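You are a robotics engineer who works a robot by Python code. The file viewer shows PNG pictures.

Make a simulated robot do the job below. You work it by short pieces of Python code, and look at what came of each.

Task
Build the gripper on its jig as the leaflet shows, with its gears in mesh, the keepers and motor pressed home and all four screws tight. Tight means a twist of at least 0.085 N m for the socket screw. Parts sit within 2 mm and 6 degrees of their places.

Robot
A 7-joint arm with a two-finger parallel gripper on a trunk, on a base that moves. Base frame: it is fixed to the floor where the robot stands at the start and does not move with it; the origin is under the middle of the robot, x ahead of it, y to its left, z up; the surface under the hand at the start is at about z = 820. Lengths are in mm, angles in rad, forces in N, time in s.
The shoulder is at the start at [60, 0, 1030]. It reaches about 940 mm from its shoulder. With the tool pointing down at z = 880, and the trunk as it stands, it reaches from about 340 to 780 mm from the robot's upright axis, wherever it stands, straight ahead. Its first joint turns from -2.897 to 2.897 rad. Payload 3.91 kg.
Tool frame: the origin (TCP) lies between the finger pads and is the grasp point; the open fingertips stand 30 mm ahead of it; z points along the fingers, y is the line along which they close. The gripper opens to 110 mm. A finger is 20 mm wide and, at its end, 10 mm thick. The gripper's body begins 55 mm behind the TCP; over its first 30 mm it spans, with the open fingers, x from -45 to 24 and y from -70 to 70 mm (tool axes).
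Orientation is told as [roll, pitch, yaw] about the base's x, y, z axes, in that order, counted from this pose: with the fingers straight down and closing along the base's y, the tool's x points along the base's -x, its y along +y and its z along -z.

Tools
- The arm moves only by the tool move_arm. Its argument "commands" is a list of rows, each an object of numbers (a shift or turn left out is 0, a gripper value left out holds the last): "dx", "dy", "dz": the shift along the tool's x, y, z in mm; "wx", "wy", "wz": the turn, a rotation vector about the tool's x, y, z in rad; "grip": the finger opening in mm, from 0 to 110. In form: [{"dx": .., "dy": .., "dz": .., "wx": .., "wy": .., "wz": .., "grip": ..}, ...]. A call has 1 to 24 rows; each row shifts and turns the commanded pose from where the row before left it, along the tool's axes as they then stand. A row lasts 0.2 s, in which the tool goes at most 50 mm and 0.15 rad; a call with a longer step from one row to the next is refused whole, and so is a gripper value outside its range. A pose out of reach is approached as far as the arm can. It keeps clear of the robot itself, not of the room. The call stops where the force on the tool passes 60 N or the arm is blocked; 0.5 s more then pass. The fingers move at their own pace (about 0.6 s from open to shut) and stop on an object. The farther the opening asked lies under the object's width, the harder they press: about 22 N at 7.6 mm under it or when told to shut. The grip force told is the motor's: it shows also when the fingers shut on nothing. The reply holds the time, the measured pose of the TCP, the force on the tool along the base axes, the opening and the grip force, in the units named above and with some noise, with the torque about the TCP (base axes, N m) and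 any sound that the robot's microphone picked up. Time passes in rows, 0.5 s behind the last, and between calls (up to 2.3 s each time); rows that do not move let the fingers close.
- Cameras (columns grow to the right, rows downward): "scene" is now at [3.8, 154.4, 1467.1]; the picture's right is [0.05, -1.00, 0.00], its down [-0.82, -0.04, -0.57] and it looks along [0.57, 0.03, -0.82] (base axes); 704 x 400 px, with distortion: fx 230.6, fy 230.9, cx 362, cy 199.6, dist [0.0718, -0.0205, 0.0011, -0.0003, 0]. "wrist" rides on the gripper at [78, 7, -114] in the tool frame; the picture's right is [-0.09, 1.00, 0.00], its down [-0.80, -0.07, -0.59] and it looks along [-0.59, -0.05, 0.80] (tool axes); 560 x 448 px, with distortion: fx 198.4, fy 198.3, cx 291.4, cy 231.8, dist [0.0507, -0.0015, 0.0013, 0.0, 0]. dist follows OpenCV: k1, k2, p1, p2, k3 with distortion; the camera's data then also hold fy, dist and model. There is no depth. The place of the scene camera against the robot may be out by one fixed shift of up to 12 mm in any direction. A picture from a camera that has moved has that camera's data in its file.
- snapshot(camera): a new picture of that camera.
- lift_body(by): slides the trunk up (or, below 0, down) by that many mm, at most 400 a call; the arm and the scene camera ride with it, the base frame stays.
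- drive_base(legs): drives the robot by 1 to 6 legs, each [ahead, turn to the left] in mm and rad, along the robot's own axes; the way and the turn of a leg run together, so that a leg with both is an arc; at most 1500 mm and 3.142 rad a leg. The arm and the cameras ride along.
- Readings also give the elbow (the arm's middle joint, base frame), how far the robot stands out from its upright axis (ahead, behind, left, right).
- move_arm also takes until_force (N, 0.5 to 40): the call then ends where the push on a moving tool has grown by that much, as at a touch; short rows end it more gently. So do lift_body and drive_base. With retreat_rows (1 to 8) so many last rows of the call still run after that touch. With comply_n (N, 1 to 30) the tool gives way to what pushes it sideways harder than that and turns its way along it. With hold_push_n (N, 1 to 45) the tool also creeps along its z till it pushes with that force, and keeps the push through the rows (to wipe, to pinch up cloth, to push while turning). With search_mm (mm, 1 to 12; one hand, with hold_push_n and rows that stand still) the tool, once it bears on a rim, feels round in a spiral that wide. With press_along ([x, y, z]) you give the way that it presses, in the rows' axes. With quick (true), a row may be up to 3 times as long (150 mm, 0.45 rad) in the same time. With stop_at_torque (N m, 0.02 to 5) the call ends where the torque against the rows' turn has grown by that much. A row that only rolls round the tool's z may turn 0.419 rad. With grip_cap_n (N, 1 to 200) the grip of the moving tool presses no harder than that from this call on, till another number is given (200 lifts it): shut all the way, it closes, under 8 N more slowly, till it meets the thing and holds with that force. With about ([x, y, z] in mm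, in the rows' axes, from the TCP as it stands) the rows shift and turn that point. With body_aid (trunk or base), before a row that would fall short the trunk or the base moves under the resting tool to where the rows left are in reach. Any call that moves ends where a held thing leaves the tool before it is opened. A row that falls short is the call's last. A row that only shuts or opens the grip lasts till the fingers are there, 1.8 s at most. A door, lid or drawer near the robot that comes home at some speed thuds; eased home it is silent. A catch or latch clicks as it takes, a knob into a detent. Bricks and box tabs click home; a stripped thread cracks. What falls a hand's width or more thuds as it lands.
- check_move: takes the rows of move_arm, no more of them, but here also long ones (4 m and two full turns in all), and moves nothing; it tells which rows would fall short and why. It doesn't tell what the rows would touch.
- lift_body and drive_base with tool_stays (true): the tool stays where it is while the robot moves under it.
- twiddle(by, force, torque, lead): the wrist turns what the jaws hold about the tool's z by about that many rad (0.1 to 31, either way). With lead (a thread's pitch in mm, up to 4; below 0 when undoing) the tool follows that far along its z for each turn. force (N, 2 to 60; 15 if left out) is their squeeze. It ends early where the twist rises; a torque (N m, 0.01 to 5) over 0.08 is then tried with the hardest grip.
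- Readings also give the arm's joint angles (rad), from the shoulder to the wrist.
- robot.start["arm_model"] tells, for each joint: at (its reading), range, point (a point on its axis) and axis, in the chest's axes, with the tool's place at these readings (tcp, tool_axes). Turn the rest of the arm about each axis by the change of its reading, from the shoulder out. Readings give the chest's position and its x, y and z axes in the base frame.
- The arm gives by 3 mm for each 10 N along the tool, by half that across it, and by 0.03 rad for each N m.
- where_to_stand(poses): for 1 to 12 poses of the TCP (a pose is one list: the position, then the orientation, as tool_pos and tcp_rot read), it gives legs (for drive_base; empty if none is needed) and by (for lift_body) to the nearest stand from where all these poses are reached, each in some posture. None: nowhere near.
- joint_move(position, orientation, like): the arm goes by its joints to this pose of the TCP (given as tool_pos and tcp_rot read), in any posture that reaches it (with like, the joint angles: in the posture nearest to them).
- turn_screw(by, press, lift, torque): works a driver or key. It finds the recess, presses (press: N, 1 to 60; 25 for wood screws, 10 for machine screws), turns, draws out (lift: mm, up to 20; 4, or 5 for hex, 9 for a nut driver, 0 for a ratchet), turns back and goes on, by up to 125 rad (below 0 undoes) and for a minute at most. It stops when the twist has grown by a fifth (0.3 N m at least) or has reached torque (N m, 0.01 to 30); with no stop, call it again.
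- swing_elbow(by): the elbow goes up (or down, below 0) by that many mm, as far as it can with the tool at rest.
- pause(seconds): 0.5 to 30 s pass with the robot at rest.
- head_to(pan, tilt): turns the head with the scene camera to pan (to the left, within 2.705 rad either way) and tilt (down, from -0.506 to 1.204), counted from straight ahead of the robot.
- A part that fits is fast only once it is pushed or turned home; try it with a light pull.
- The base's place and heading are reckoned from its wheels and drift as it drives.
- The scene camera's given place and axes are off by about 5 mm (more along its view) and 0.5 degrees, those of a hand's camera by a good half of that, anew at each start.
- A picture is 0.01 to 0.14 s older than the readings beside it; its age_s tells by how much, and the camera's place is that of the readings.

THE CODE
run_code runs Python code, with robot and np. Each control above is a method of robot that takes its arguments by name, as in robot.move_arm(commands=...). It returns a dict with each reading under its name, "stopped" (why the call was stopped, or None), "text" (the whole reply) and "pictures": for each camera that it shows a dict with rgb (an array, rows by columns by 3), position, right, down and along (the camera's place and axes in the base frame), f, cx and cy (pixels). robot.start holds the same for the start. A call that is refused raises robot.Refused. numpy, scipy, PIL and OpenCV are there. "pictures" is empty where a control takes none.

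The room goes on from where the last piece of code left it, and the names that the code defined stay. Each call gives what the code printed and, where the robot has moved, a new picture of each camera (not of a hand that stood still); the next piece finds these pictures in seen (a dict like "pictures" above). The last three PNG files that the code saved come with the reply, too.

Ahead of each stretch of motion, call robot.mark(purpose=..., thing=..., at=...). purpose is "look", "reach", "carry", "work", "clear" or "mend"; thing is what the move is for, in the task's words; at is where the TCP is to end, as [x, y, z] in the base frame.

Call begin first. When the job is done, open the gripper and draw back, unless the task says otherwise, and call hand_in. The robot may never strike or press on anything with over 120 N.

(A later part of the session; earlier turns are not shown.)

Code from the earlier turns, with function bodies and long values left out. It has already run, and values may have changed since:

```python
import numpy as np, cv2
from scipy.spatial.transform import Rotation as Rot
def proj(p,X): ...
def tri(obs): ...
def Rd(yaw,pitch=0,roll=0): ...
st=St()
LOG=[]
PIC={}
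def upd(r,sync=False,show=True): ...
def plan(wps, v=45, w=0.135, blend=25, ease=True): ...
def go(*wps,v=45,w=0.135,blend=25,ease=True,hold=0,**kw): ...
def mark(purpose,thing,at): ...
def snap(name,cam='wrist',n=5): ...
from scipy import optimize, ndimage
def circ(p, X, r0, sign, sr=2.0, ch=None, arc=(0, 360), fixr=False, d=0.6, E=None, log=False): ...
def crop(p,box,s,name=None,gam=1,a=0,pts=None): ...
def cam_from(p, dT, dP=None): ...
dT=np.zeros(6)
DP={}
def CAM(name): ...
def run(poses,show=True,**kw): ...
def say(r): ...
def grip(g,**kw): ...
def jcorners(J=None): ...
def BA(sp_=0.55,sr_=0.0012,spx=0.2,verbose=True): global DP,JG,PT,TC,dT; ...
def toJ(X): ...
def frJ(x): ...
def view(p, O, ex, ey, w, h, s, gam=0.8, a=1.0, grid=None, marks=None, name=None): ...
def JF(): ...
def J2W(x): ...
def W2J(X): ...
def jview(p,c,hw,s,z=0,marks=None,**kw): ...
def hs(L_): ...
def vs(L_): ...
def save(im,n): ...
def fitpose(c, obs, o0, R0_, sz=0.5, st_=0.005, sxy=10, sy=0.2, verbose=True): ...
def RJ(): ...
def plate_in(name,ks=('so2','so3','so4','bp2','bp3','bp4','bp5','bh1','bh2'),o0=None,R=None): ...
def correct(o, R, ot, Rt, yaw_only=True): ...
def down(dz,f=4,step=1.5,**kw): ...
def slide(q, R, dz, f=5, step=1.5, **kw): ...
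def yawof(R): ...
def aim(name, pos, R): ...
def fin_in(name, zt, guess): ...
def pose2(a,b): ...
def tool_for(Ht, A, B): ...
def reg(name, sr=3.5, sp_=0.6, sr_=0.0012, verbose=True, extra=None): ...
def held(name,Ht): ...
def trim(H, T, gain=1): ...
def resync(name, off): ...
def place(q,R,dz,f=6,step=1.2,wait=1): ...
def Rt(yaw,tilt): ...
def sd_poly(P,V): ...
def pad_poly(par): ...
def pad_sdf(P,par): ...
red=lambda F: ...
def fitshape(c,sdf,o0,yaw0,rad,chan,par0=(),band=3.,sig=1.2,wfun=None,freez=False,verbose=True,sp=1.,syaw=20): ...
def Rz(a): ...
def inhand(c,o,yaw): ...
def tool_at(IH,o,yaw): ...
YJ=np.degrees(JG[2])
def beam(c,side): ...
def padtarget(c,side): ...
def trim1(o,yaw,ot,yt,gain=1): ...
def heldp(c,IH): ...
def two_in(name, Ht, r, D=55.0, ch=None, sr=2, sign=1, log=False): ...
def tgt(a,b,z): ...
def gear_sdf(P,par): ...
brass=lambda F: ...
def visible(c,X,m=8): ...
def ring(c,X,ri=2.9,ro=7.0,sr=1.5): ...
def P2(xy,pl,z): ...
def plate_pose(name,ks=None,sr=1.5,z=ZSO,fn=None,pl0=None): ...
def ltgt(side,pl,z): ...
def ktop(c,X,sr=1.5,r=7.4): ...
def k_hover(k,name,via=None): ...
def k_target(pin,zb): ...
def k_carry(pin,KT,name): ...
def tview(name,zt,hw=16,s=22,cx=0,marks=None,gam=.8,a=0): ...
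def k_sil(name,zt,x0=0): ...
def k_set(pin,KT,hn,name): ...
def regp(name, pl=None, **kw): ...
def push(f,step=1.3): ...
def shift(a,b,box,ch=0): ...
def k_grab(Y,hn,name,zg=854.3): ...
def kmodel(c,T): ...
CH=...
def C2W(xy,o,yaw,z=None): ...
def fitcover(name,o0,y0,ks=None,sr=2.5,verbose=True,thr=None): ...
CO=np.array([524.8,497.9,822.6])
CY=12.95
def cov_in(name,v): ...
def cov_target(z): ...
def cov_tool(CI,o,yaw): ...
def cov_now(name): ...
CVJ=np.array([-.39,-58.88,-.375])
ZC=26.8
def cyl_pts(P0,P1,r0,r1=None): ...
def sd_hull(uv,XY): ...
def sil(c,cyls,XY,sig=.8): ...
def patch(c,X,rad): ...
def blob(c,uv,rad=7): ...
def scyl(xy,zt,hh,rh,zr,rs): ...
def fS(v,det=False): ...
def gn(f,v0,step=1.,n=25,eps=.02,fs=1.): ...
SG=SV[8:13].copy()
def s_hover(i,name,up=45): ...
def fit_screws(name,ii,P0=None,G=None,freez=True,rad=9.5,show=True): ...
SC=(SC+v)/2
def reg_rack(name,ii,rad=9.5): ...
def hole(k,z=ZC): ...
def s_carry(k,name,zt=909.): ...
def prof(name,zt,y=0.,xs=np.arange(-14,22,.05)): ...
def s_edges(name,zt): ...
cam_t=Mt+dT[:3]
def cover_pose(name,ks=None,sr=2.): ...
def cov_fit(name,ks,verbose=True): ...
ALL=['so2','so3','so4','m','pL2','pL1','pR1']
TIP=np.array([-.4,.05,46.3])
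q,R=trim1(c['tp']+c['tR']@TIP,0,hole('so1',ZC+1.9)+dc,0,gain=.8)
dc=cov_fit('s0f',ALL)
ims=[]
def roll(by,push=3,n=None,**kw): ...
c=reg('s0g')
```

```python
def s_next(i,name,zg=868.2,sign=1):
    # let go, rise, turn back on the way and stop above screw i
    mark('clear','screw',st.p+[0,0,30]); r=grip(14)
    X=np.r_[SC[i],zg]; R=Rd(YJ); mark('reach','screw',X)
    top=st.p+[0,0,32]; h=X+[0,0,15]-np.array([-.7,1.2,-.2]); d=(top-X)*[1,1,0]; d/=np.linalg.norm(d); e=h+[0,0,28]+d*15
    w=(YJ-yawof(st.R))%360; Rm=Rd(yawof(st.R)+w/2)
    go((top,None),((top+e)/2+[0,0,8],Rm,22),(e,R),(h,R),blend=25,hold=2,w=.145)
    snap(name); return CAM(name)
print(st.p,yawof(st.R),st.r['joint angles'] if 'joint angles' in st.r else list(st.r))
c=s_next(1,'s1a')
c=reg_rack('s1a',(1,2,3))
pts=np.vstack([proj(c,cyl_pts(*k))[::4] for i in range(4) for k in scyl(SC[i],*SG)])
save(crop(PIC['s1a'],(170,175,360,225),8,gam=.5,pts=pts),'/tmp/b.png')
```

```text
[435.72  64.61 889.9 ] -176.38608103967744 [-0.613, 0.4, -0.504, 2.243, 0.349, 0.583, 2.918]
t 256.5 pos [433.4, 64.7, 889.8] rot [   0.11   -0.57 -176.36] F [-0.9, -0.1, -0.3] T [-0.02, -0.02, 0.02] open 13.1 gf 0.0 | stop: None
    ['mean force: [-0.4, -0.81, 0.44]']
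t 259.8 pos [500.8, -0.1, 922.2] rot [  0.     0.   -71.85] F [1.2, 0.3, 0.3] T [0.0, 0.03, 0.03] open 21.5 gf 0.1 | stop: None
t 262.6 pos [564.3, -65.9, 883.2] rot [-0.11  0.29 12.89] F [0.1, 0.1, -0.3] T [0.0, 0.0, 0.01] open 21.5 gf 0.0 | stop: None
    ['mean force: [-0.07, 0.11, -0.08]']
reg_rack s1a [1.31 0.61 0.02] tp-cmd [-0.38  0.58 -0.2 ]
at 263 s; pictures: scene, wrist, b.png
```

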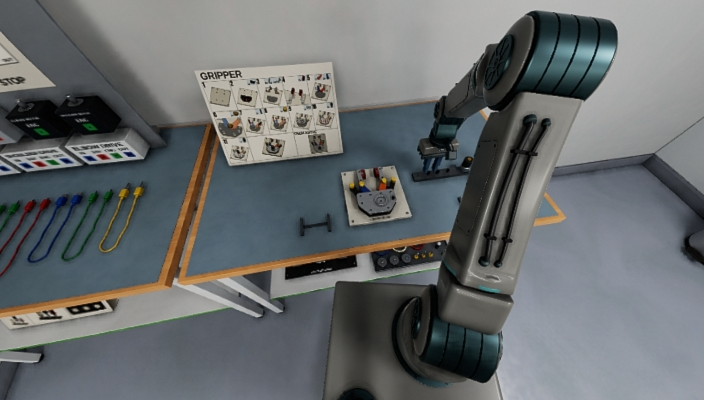

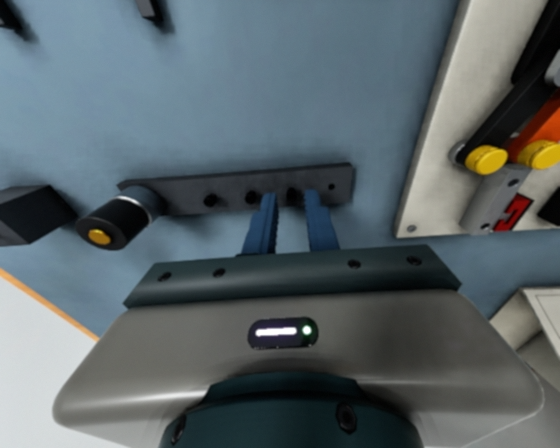

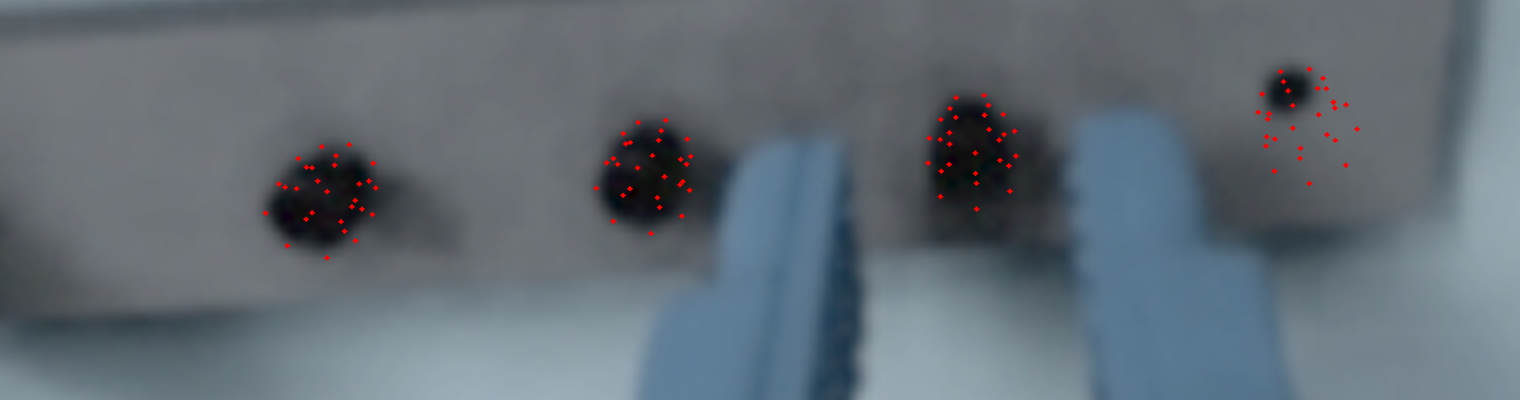

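```python
c=CAM('s1a'); Y,r_,s_=circ(c,np.r_[SC[0],831.],2.8,1,sr=2); print(Y-np.r_[SC[0],831.],r_,s_)
HO={0:Y.copy()}; HD=Y[:2]-SC[0]
def reg_rack(name,ii,hh=(),rad=9.5):
    ob=[]; c=CAM(name)
    for i in ii:
        X=np.r_[SC[i],837.5]; r=198*rad/np.linalg.norm(X-c['position'])*(1+.35*np.linalg.norm(proj(c,X)-[291,232])/200); XY,g=patch(c,X,r)
        ok=ndimage.minimum_filter(((c['f32'][...,2]-c['f32'][...,0])<14).astype(int),3)[XY[:,1].astype(int),XY[:,0].astype(int)]>0
        ob.append((i,XY[ok],g[ok]))
    ex=[]
    for i in hh:
        X=np.r_[SC[i]+HD,831.]; Y,r_,s_=circ(c,X,2.8,1,sr=2.5)
        if s_>2: ex.append((X,proj(c,Y)))
    def f(dp):
        q=cam_from(PIC[name],dT,np.r_[dp,0,0,0]); out=[dp/.8]
        for i,XY,g in ob:
            m=sil(q,scyl(SC[i],*SG),XY,1.0); d=XY-XY.mean(0); A=np.c_[1-m,(1-m)*d[:,0],(1-m)*d[:,1],m]; k=np.linalg.lstsq(A,g,rcond=None)[0]; out.append((A@k-g)/40*6)
        for X,uv in ex: out.append((proj(q,X)-uv)/.15)
        return np.concatenate(out)
    dp=gn(f,DP.get(name,np.zeros(6))[:3]); DP[name]=np.r_[dp,0,0,0]; c=CAM(name); print('reg_rack',name,dp.round(2),'holes',len(ex),'tp-cmd',(c['tp']-PIC[name]['cmd'][0]).round(2)); return c
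def s_pick(i,pre,zg,ii,hh):
    q,R=aim(pre+'a',np.r_[SC[i],zg],Rd(YJ))
    run(plan([(q,R,18.5)],v=12)+[(q,R,None)])
    snap(pre+'b'); c=reg_rack(pre+'b',ii,hh); print('screw in tool',c['tR'].T@(np.r_[SC[i],SG[0]]-c['tp']))
    e=np.r_[SC[i],zg]-c['tp']; e=np.where(np.abs(e)>.45,e*.6,0); q=st.p+e; R=st.R.copy()
    r=run([(q,R,None)]*int(e.any())+[(q,R,0)])
    snap(pre+'c'); c=reg_rack(pre+'c',ii,hh); ST=c['tR'].T@(np.r_[SC[i],SG[0]]-c['tp']); print('screw in tool',ST); return ST
ST=s_pick(1,'s1',867.,(2,3),(0,))
```

```text
[-0.72 -0.76  0.  ] 2.726384254531746 3.5280707292595763
t 263.7 pos [564.2, -64.7, 866.8] rot [ 0.06  0.11 12.89] F [-0.5, -0.3, -0.4] T [-0.01, -0.02, -0.01] open 18.5 gf 0.1 | stop: None
reg_rack s1b [0.84 0.21 0.63] holes 1 tp-cmd [-0.23  1.22  0.17]
screw in tool [ 0.29 -0.6  25.08]
t 264.4 pos [564.6, -65.9, 868.2] rot [ 0.06  0.11 12.78] F [-0.2, 0.3, 0.9] T [0.0, 0.0, -0.03] open 8.6 gf 22.1 | stop: None
reg_rack s1c [-0.49  0.31 -0.08] holes 1 tp-cmd [-0.01  0.7   0.16]
screw in tool [ 0.33  0.37 25.07]
at 264 s; pictures: scene, wrist
```

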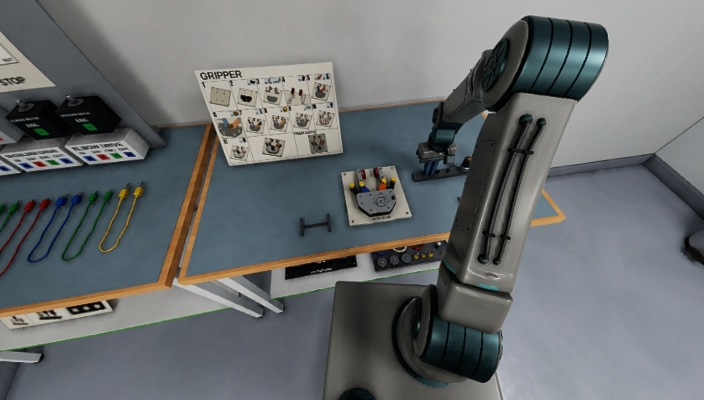

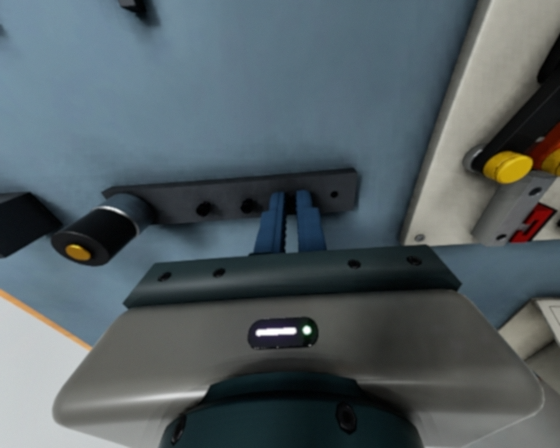

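```python
def s_carry(k,name,zt):
    R=Rd(YJ); q=np.r_[hole(k)[:2],zt]-np.array([-2.3,.3,-.6]); mark('carry','screw',q-[0,0,15])
    d=(st.p-q)*[1,1,0]; d/=np.linalg.norm(d)
    go((st.p+[0,0,72],None),(q+[0,0,24]+d*12,R),(q,R),blend=25,hold=2)
    snap(name,n=8); return reg(name)
def s_meas(name,k,zt,used):
    c=CAM(name); a,b=s_edges(name,zt); x=a+4.35
    xt=cam_t[0]-(cam_t[0]-b)*(zt+22-cam_t[2])/(zt-cam_t[2])-2.25
    print('   edges',round(a,2),round(b,2),'head x',round(x,2),'tip x',round(xt,2))
    dc=cov_fit(name,[h for h in CH if h not in used and h!=k]); return x,xt,dc
c=s_carry('so3','s1d',907.5)
x,xt,dc=s_meas('s1d','so3',ST[2],['so1'])
TIP=np.array([(x+xt)/2,.05,ST[2]+22]); trim1(c['tp']+c['tR']@TIP,0,hole('so3',ZC+2.5)+dc,0)
save(jview(c,(0,-60),(75,55),8,z=ZC,marks=[([*W2J(P2(CH[k],CVJ,ZC)+dc)],3.2) for k in CH],gam=.7,a=.6),'/tmp/a.png')
```

```text
t 266.9 pos [388.6, 134.5, 908.0] rot [ 0.06  0.   12.78] F [0.7, -0.2, -0.1] T [0.02, 0.01, 0.01] open 8.6 gf 21.6 | stop: None
    ['mean force: [-0.23, -0.2, -0.1]']
reg s1d [21  0 21  0] med 0.05 dp [ 0.05 -0.23 -1.49] [-0.    0.01  0.  ] sd [0.59 0.2  0.14] tp-cmd [-1.68  1.04 -0.42]
   edges -4.9 12.55 head x -0.55 tip x 0.07
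   cover [('so2', [-0.51, 0.93], 5.1), ('so4', [-2.43, -1.5], 1.4), ('pL2', [1.74, 1.19], 0.1), ('pL1', [3.23, 3.69], 2.3), ('pR1', [-0.05, 0.88], 1.2), ('pR2', [-0.53, 1.19], 4.0), ('m', [-0.53, 0.61], 4.8)] -> [-0.52  0.87  0.  ]
   off (jig axes) [-0.07  0.19  2.61] yaw 0.00
at 267 s; pictures: scene, wrist, a.png
```

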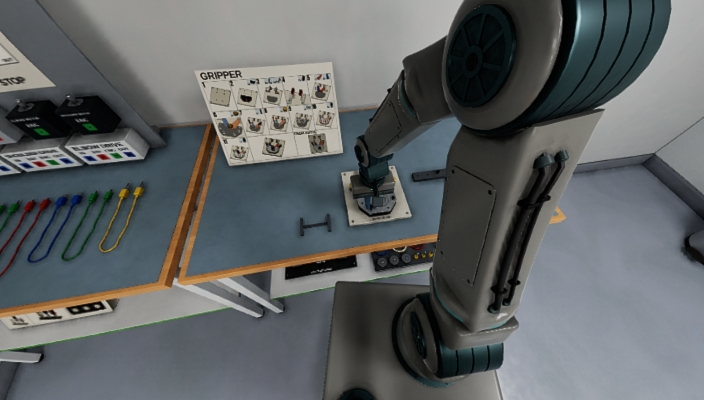

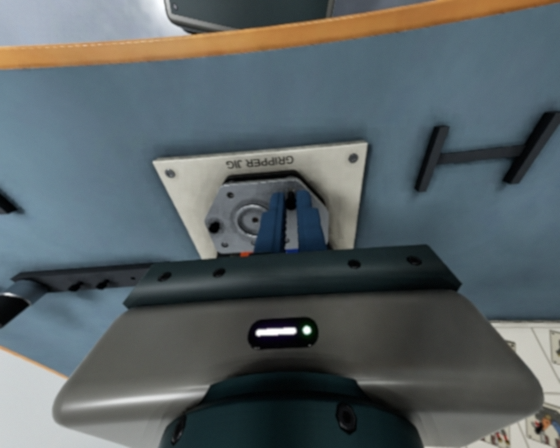

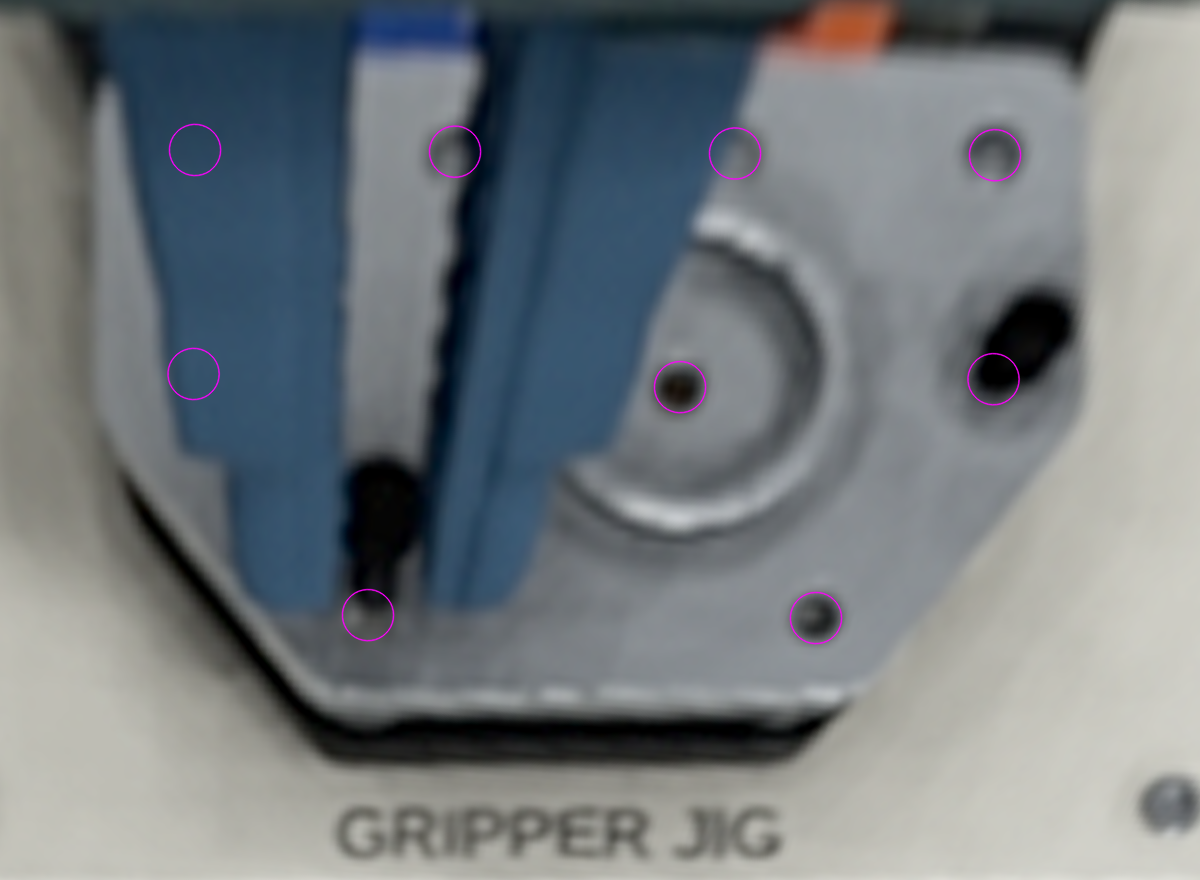

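```python
def s_insert(k,pre,TIP,dc,used,by=3.3):
    c=CAM(pre); q,R=trim1(c['tp']+c['tR']@TIP,0,hole(k,ZC+2.5)+dc,0,gain=.8)
    q[2]=min(q[2],st.p[2])
    r=place(q,R,20,f=4,step=1.5,wait=0)
    n=pre+'i'; snap(n,n=8); c=reg(n); d=W2J(c['tp']+c['tR']@TIP)[2]-ZC; print('depth',d, [l for l in st.r['text'].split('\n') if 'allow' in l])
    if d>-9: print('NOT IN'); return False
    mark('work','screw',st.p)
    r=roll(by,push=3,about=[float(TIP[0]),0,0],stop_at_torque=.12)
    n=pre+'r'; snap(n,n=8); c2=reg(n); print('sank',c['tp'][2]-c2['tp'][2]); return True
ok=s_insert('so3','s1d',TIP,dc,['so1'])
```

```text
off (jig axes) [-0.07  0.19  2.61] yaw 0.00
t 270.0 pos [387.8, 135.4, 890.6] rot [ 0.06  0.11 12.78] F [-0.5, -0.4, -0.2] T [0.0, -0.01, 0.0] open 8.5 gf 21.3 | stop: stopped in row 13: the force on the tool changed by as much as was asked; the commanded pose now lies on the row's line, as far along as the tool got
reg s1di [19  0 18  0] med 0.05 dp [-0.03  0.16 -1.88] [ 0.01  0.03 -0.01] sd [0.59 0.19 0.13] tp-cmd [-0.35  0.37  0.18]
depth -11.781714514731835 ["joints allow a turn about the tool's z of: [4.014, -4.189]"]
t 272.6 pos [387.1, 134.8, 890.9] rot [   0.     -0.23 -176.18] F [-5.2, -1.0, 4.2] T [-0.04, 0.12, 0.01] open 8.5 gf 21.9 | stop: None
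reg s1dr [17  0 26 14] med 0.06 dp [-0.18 -0.82  0.02] [-0.01  0.    0.09] sd [0.15 0.14 0.09] tp-cmd [-2.09  0.53 -0.5 ]
sank 0.37677905293560343
at 273 s; pictures: scene, wrist
```

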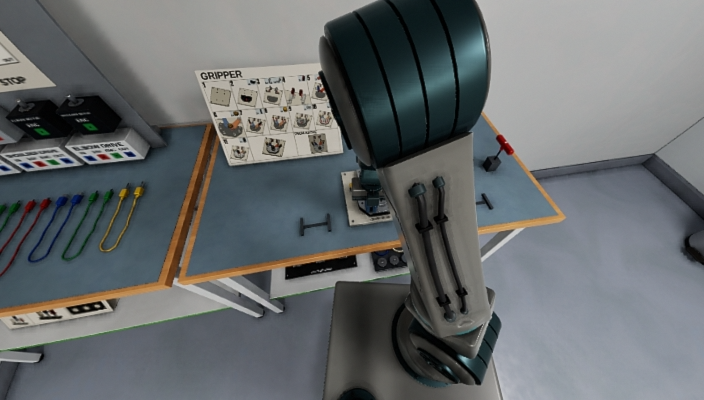

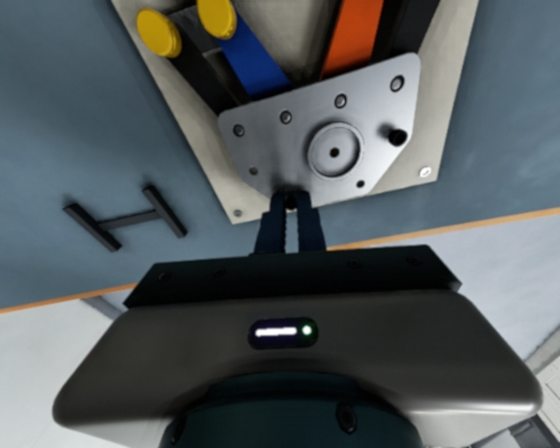

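```python
c=s_next(2,'s2a',zg=869.)
c=reg_rack('s2a',(2,3),(0,1))
ST=s_pick(2,'s2',869.,(3,),(0,1))
pts=np.vstack([proj(c,cyl_pts(*k))[::4] for i in range(4) for k in scyl(SC[i],*SG)])
save(crop(PIC['s2a'],(210,170,400,220),8,gam=.5,pts=pts),'/tmp/b.png')
```

```text
t 273.5 pos [387.5, 134.1, 890.3] rot [   0.06   -0.29 -176.47] F [0.1, 0.4, -0.3] T [-0.01, 0.0, -0.02] open 13.5 gf 0.1 | stop: None
    ['mean force: [-0.25, -0.21, -0.33]']
t 276.8 pos [485.3, 12.1, 922.8] rot [  0.11   0.17 -72.08] F [0.4, 0.3, 0.2] T [0.01, 0.02, -0.01] open 21.4 gf 0.1 | stop: None
t 279.7 pos [571.5, -99.8, 882.6] rot [-0.11  0.17 12.72] F [-1.0, -0.1, 1.1] T [0.04, -0.03, 0.02] open 21.4 gf 0.1 | stop: None
    ['mean force: [0.46, 0.09, -0.26]']
reg_rack s2a [-0.26  0.1   2.46] holes 2 tp-cmd [-0.41  1.4  -1.02]
t 280.8 pos [572.7, -101.3, 869.8] rot [-0.11  0.17 12.72] F [0.6, 0.1, 0.8] T [0.0, -0.04, 0.03] open 18.6 gf 0.1 | stop: None
reg_rack s2b [-0.9  -0.1   1.08] holes 2 tp-cmd [-0.42  1.61 -0.36]
screw in tool [ 0.01 -0.14 27.37]
t 281.5 pos [572.8, -101.3, 869.3] rot [-0.23  0.06 13.18] F [-1.3, 0.7, 0.6] T [0.0, 0.0, -0.01] open 8.8 gf 22.0 | stop: None
reg_rack s2c [0.97 0.33 1.66] holes 2 tp-cmd [-0.4   1.55 -0.33]
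screw in tool [-0.01 -0.06 27.  ]
at 282 s; pictures: scene, wrist, b.png
```

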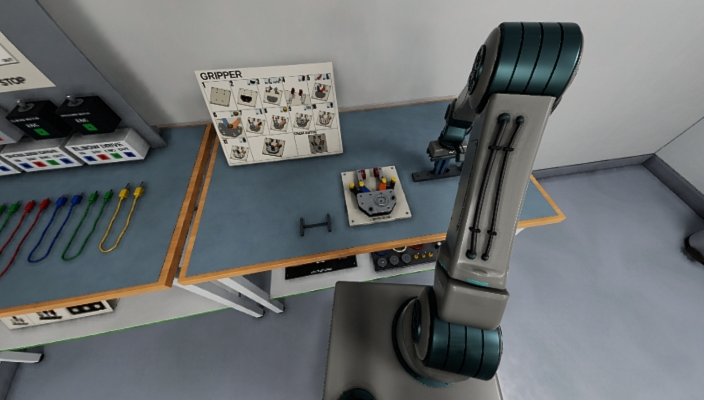

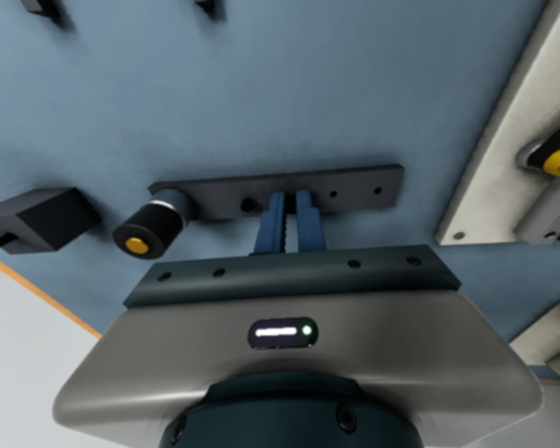

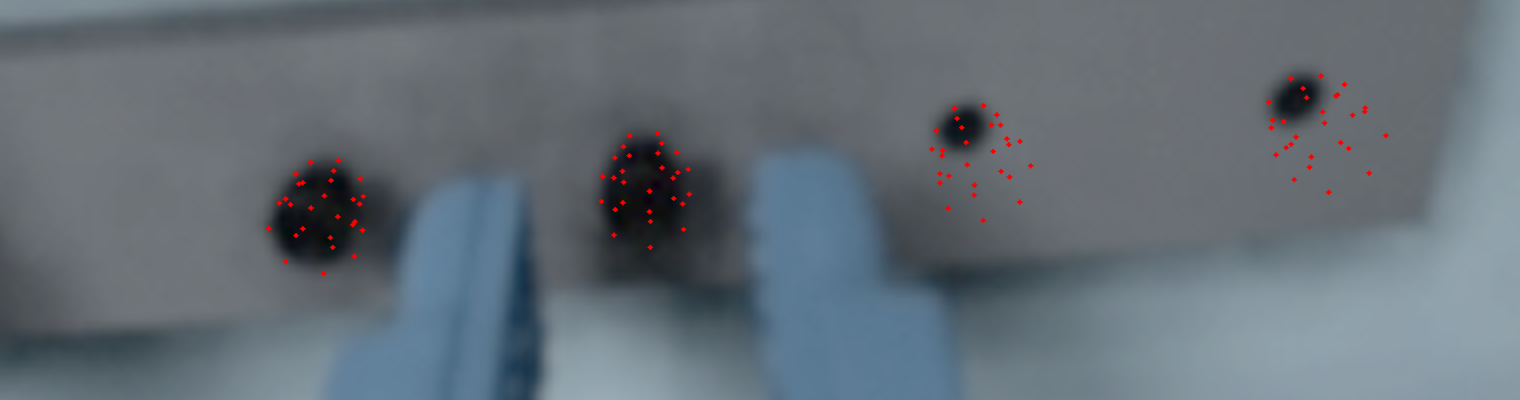

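```python
c=s_carry('so2','s2d',909.)
x,xt,dc=s_meas('s2d','so2',ST[2],['so1','so3'])
TIP=np.array([(x+xt)/2,.05,ST[2]+22]); trim1(c['tp']+c['tR']@TIP,0,hole('so2',ZC+2.5)+dc,0)
save(jview(c,(0,-60),(75,55),8,z=ZC,marks=[([*W2J(P2(CH[k],CVJ,ZC)+dc)],3.2) for k in CH],gam=.7,a=.6),'/tmp/a.png')
```

```text
t 283.8 pos [402.1, 81.0, 908.9] rot [-0.23  0.06 13.18] F [-0.8, 0.0, 0.2] T [-0.02, -0.05, 0.01] open 8.8 gf 22.3 | stop: None
    ['mean force: [0.07, 0.12, -0.02]']
reg s2d [22  0 21  0] med 0.04 dp [ 0.08 -0.46  0.32] [-0.01 -0.   -0.03] sd [0.6  0.21 0.12] tp-cmd [-0.44  0.92  0.28]
   edges -5.25 12.25 head x -0.9 tip x -0.13
code135:8: RuntimeWarning: invalid value encountered in divide
  d=(D*w[:,None]).sum(0)/w.sum()
   cover [('so4', [0.08, -0.17], 4.5), ('pL2', [0.03, -0.18], 4.0), ('pL1', [0.02, -0.08], 3.8), ('pR1', [1.63, 2.91], 0.4), ('pR2', [2.32, 3.55], 0.8), ('m', [1.99, 0.66], 0.1)] -> [nan nan nan]
   off (jig axes) [nan nan nan] yaw 0.00
Traceback (most recent call last):
  File "code144", line 4, in <module>
    save(jview(c,(0,-60),(75,55),8,z=ZC,marks=[([*W2J(P2(CH[k],CVJ,ZC)+dc)],3.2) for k in CH],gam=.7,a=.6),'/tmp/a.png')
         ~~~~~^^^^^^^^^^^^^^^^^^^^^^^^^^^^^^^^^^^^^^^^^^^^^^^^^^^^^^^^^^^^^^^^^^^^^^^^^^^^^^^^^^^^^^^^^^^^
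  File "code24", line 28, in jview
    return view(p,o+[0,0,z],ex,ey,(c[0]-hw[0],c[0]+hw[0]),(c[1]-hw[1],c[1]+hw[1]),s,marks=marks,**kw)
  File "code24", line 18, in view
    cv2.polylines(im,[np.array([px(x@ex,x@ey) for x in P],np.int32)],False,col,1,cv2.LINE_AA,4)
                                ~~^^^^^^^^^^^
  File "code24", line 7, in px
    def px(x,y): return (int(round((x-w[0])*s*16)),int(round((h[1]-y)*s*16)))
                             ~~~~~^^^^^^^^^^^^^^^
ValueError: cannot convert float NaN to integer
at 284 s; pictures: scene, wrist
```

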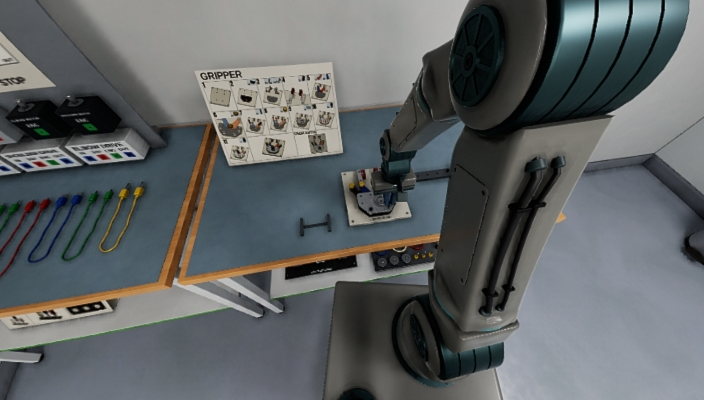

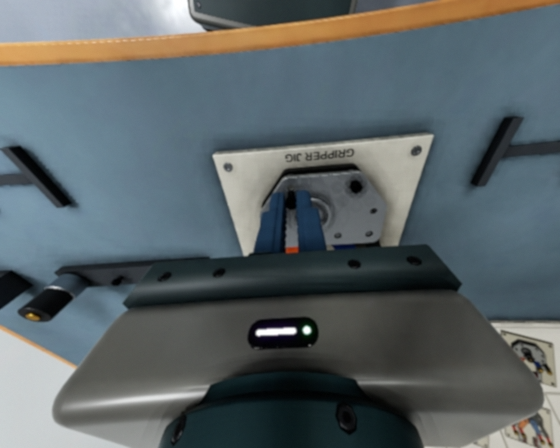

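```python
dc=cov_fit('s2d',['so4','pL2','pL1'])
TIP=np.array([(x+xt)/2,.05,ST[2]+22]); trim1(c['tp']+c['tR']@TIP,0,hole('so2',ZC+2.5)+dc,0)
save(jview(c,(0,-60),(75,55),8,z=ZC,marks=[([*W2J(P2(CH[k],CVJ,ZC)+dc)],3.2) for k in CH],gam=.7,a=.6),'/tmp/a.png')
```

```text
cover [('so4', [0.08, -0.17], 4.5), ('pL2', [0.03, -0.18], 4.0), ('pL1', [0.02, -0.08], 3.8)] -> [ 0.05 -0.15  0.  ]
   off (jig axes) [-0.21  2.43  2.88] yaw 0.00
at 284 s; pictures: a.png
```

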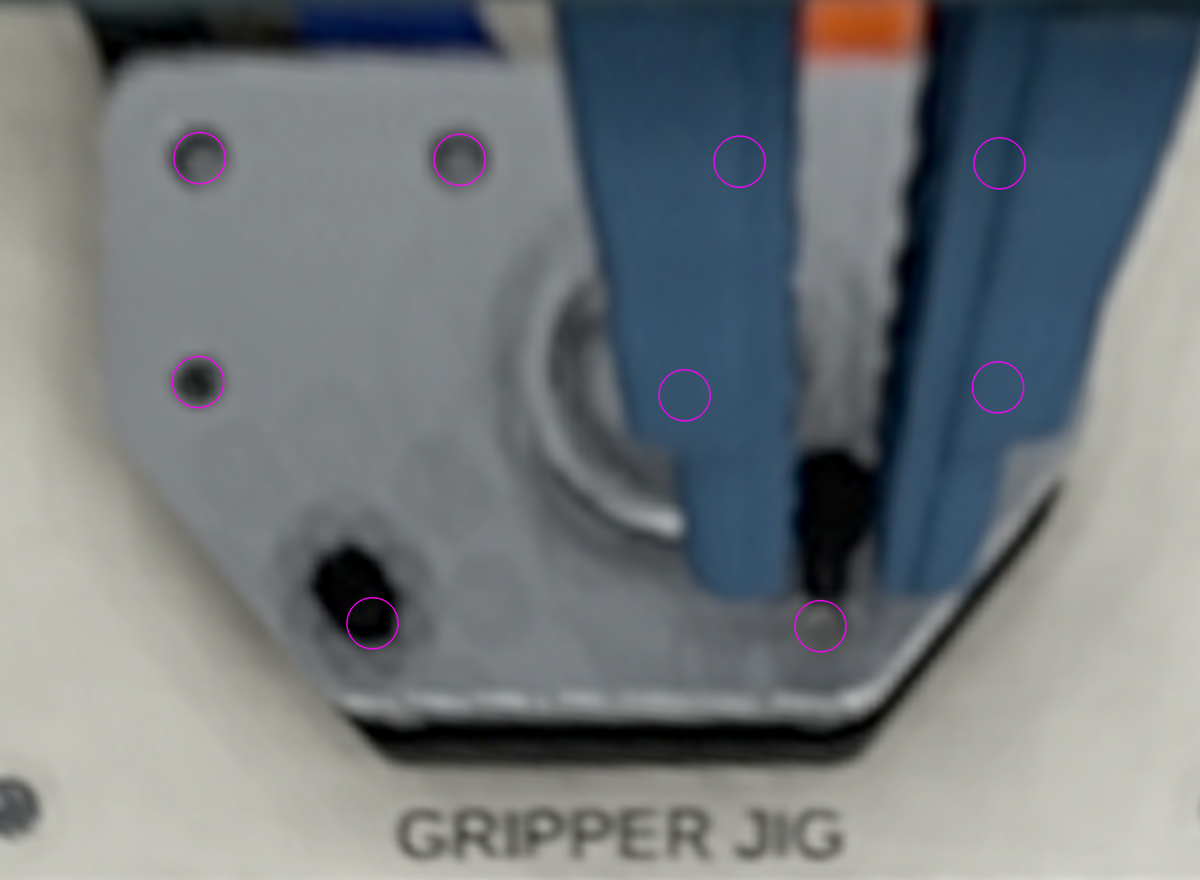

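```python
TIP[0]=-.35
q,R=trim1(c['tp']+c['tR']@TIP,0,hole('so2',ZC+2.8)+dc,0,gain=.85)
run([(q,R,None)]*2)
snap('s2e',n=8); c=reg('s2e'); dc=cov_fit('s2e',['so4','pL2','pL1'])
X=c['tp']+c['tR']@TIP
if np.linalg.norm((X-hole('so2')-dc)[:2])<1.5: ok=s_insert('so2','s2e',TIP,dc,[])
else: trim1(X,0,hole('so2',ZC+2.8)+dc,0)
```

```text
off (jig axes) [-0.21  2.27  2.58] yaw 0.00
t 284.5 pos [398.8, 79.7, 905.2] rot [-0.29  0.06 13.18] F [0.7, -0.8, -0.1] T [0.0, 0.0, -0.02] open 8.8 gf 22.3 | stop: None
reg s2e [21  0 20  0] med 0.04 dp [-0.03  0.16  0.32] [ 0.01  0.01 -0.02] sd [0.59 0.21 0.12] tp-cmd [-1.06  0.39 -0.93]
   cover [('so4', [0.17, -0.41], 4.3), ('pL2', [-0.09, -0.19], 4.0), ('pL1', [-0.04, -0.29], 3.8)] -> [ 0.03 -0.3   0.  ]
   off (jig axes) [ 0.38 -0.17 -0.91] yaw 0.00
t 287.4 pos [399.6, 80.5, 893.3] rot [ 0.    0.   12.72] F [0.0, -0.6, 0.9] T [0.05, 0.01, -0.01] open 8.7 gf 22.1 | stop: stopped in row 12: the force on the tool changed by as much as was asked; the commanded pose now lies on the row's line, as far along as the tool got
reg s2ei [19  0 19  0] med 0.05 dp [-0.11  0.79 -0.27] [ 0.01  0.01 -0.01] sd [0.61 0.21 0.11] tp-cmd [-0.77  0.26 -0.7 ]
depth -11.897388323821065 ["joints allow a turn about the tool's z of: [4.189, -4.189]"]
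t 288.3 pos [399.3, 80.7, 893.5] rot [ 0.06 -0.11  7.51] F [-0.3, -0.6, 1.1] T [-0.05, -0.03, 0.0] open 8.7 gf 22.5 | stop: stopped in row 2: the torque grew by the amount asked; the commanded pose is now the measured one
reg s2er [18  0 21  0] med 0.04 dp [-0.01  0.07  0.02] [-0.    0.03 -0.02] sd [0.59 0.2  0.11] tp-cmd [ 0.16 -0.66 -0.67]
sank -0.23274031778453264
at 288 s; pictures: scene, wrist
```

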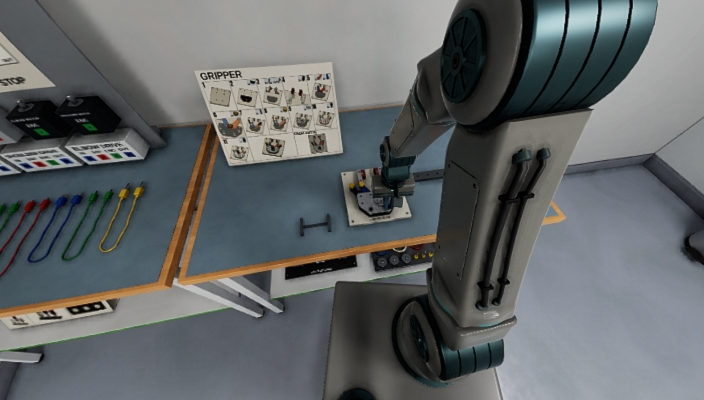

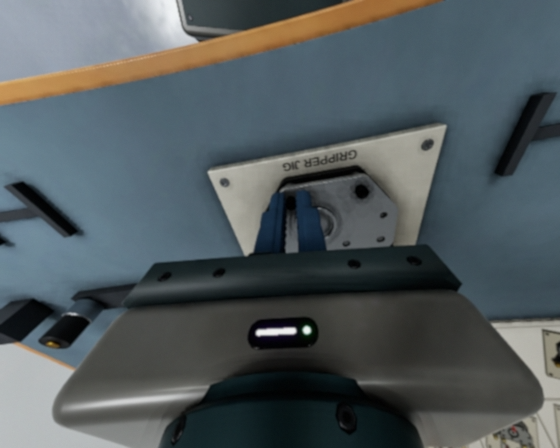

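```python
c=CAM('s2er'); print(W2J(c['tp']),W2J(CAM('s2ei')['tp']),W2J(CAM('s1dr')['tp']),W2J(CAM('s0g')['tp']))
def fing(c,op,zt=30.9):
    P=[]
    for s in (-1,1):
        for y in (op/2,op/2+10):
            for x in (-10,10): P.append([x,s*y,zt])
    return proj(c,c['tp']+np.array(P)@c['tR'].T)
X=P2(CH['m'],CVJ,ZC+5)
save(np.hstack([crop(PIC[n],(255,180,345,245),8,gam=.6,a=.7,pts=np.vstack([fing(CAM(n),8.7),proj(CAM(n),cyl_pts(X,X+[0,0,.01],19.5)[:28])])) for n in ('s2ei','s2er')]),'/tmp/a.png')
print(LOG[-1]['text']); print(LOG[-2]['text'])
```

```text
[ 27.53 -82.87  64.14] [ 27.98 -83.4   63.91] [-28.4  -82.62  61.71] [ 49.75 -52.38  61.35]
t: 288.3
tool_pos: [399.3, 80.7, 893.5]
tcp_rot: [0.001, -0.002, 0.131]
ft_force: [-0.3, -0.6, 1.1]
ft_torque: [-0.05, -0.03, 0.0]
opening: 8.7
grasp_force: 22.5
joint angles: [-0.262, 0.291, -0.035, 2.344, 0.021, 0.504, 0.08]
elbow: [200.2, 38.9, 1387.1]
joints allow a turn about the tool's z of: [4.014, -4.189]
trunk travel left (down, up): [-478.0, 132.0]
robot x, y, heading: [-1.7, -0.4, 0.003]
stands out: [452.0, 250.0, 258.0, 258.0]
chest position: [-0.8, -0.7, 1031.7]
chest axes: [[1.0, 0.0, 0.0], [0.0, 1.0, 0.0], [0.0, 0.0, 1.0]]
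head pan, tilt: [0.051, 0.969]
stopped in row 2: the torque grew by the amount asked; the commanded pose is now the measured one
t: 287.4
tool_pos: [399.6, 80.5, 893.3]
tcp_rot: [0.0, 0.0, 0.222]
ft_force: [0.0, -0.6, 0.9]
ft_torque: [0.05, 0.01, -0.01]
opening: 8.7
grasp_force: 22.1
joint angles: [-0.248, 0.293, -0.017, 2.342, 0.007, 0.506, 0.002]
elbow: [202.8, 36.5, 1385.3]
joints allow a turn about the tool's z of: [4.189, -4.189]
trunk travel left (down, up): [-478.0, 132.0]
robot x, y, heading: [-1.7, -0.4, 0.003]
stands out: [453.0, 250.0, 258.0, 258.0]
chest position: [-0.8, -0.6, 1031.7]
chest axes: [[1.0, -0.0001, 0.0], [0.0001, 1.0, -0.0001], [0.0, 0.0001, 1.0]]
head pan, tilt: [0.052, 0.969]
stopped in row 12: the force on the tool changed by as much as was asked; the commanded pose now lies on the row's line, as far along as the tool got
at 288 s; pictures: a.png
```

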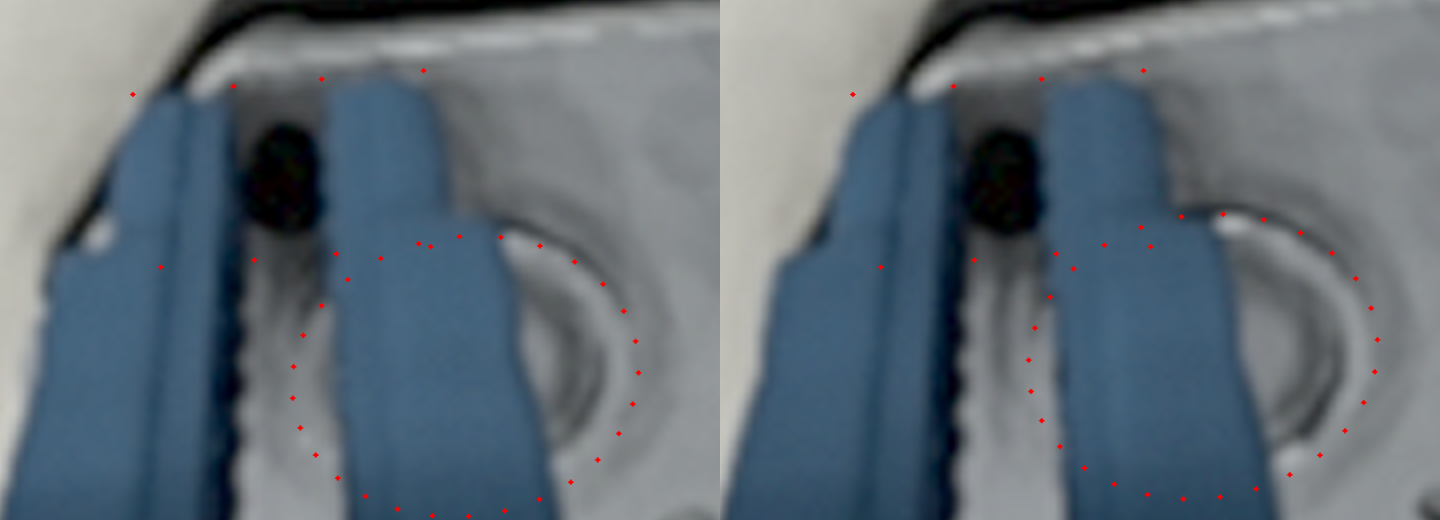

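```python
mark('mend','screw',st.p+[0,0,1.8])
q=st.p+[0,0,1.9]; R=st.R.copy()
r=run([(q,R,None),(q,R,None),(q,R,13),(q,R,0)])
snap('s2g',n=8); c=reg('s2g'); print(W2J(c['tp']))
mark('work','screw',st.p)
r=roll(3.2,push=3,stop_at_torque=.12)
snap('s2h',n=8); c2=reg('s2h'); print('sank',c['tp'][2]-c2['tp'][2],W2J(c2['tp']))
```

```text
t 289.6 pos [398.7, 80.3, 895.5] rot [0.06 0.   7.45] F [0.2, 0.8, 1.1] T [0.01, 0.01, -0.01] open 8.0 gf 21.7 | stop: None
    ['mean force: [0.01, 0.31, -0.02]']
reg s2g [18  0 21  0] med 0.03 dp [ 0.06 -0.28 -0.19] [-0.01 -0.   -0.01] sd [0.59 0.2  0.11] tp-cmd [ 0.9  -0.61 -0.48]
[ 27.64 -82.14  66.23]
t 292.1 pos [398.7, 80.0, 895.1] rot [   0.23   -0.11 -176.13] F [-0.6, -1.0, 2.2] T [0.0, 0.0, 0.04] open 8.0 gf 22.1 | stop: None
reg s2h [20  0 25 16] med 0.06 dp [-0.26  1.07  0.92] [ 0.05  0.03 -0.  ] sd [0.16 0.16 0.14] tp-cmd [ 1.01 -0.98 -0.46]
sank 0.28569946278412317 [ 28.03 -82.11  65.94]
at 292 s; pictures: scene, wrist
```

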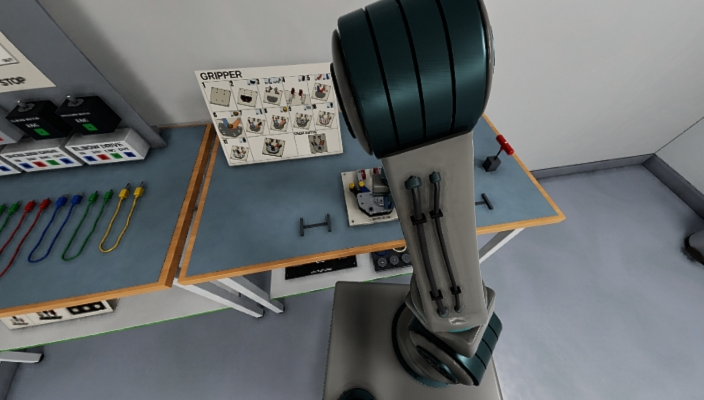

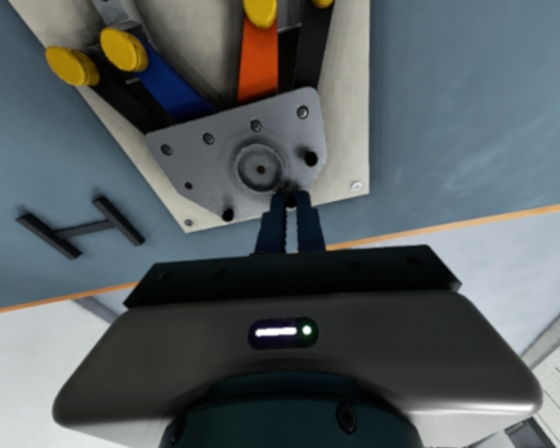

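```python
def ydisc(n,uv,rad=16):
    c=CAM(n); u,v=uv; yy,xx=np.mgrid[max(int(v-rad),0):int(v+rad),max(int(u-rad),0):int(u+rad)]; f=c['f32'][yy,xx]; w=np.clip(f[...,0]-f[...,2]-25,0,40); return c,np.array([(w*xx).sum(),(w*yy).sum()])/w.sum()
ob=[ydisc('s0a',(44,238)),ydisc('s1a',(99,237)),ydisc('s1c',(78,251)),ydisc('s2c',(138,245)),ydisc('s0d',(33,303)),ydisc('s2er',(58,342))]
MT,res=tri(ob); print(MT,res)
save(np.hstack([crop(PIC['s2c'],(0,165,220,285),4,gam=.6,a=.6),crop(PIC['s0d'],(0,230,120,350),4,gam=.6,a=.6)]),'/tmp/a.png')
```

```text
[ 590.61 -193.9   886.32] [array([-1.5 ,  0.23]), array([-0.07, -0.08]), array([0.16, 0.29]), array([1.59, 0.1 ]), array([-1.29,  0.93]), array([ 0.84, -1.29])]
at 292 s; pictures: a.png
```

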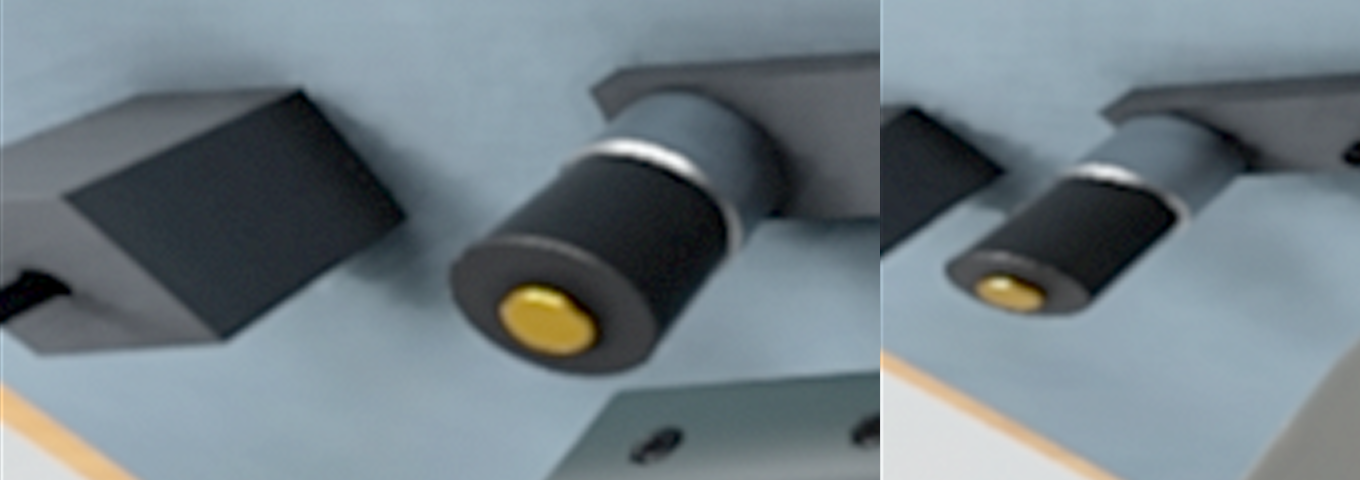

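```python
c=s_next(3,'s3a',zg=867.)
c=reg_rack('s3a',(3,),(0,1,2))
pts=np.vstack([proj(c,cyl_pts(*k))[::4] for i in range(4) for k in scyl(SC[i],*SG)])
save(crop(PIC['s3a'],(250,160,440,220),8,gam=.5,pts=pts),'/tmp/b.png')
print(c['tR'].T@(np.r_[SC[3],SG[0]]-c['tp']))
```

```text
t 292.7 pos [399.2, 80.2, 893.8] rot [   0.23   -0.17 -175.84] F [-0.5, 0.0, -0.3] T [0.02, 0.0, 0.03] open 14.0 gf 0.1 | stop: None
    ['mean force: [-0.31, -0.02, 1.21]']
t 296.0 pos [494.7, -32.1, 926.0] rot [ -0.23  -0.23 -72.14] F [-0.1, -0.1, -0.1] T [0.0, 0.0, -0.01] open 21.9 gf 0.0 | stop: None
t 299.0 pos [580.3, -137.0, 881.2] rot [-0.23  0.34 12.55] F [0.4, -0.7, -0.1] T [0.0, -0.03, -0.01] open 21.9 gf 0.0 | stop: None
    ['mean force: [-0.03, -0.1, -0.07]']
reg_rack s3a [-0.56  0.06 -0.32] holes 3 tp-cmd [-0.05  0.37 -0.04]
[ 0.31  1.09 39.86]
at 299 s; pictures: scene, wrist, b.png
```

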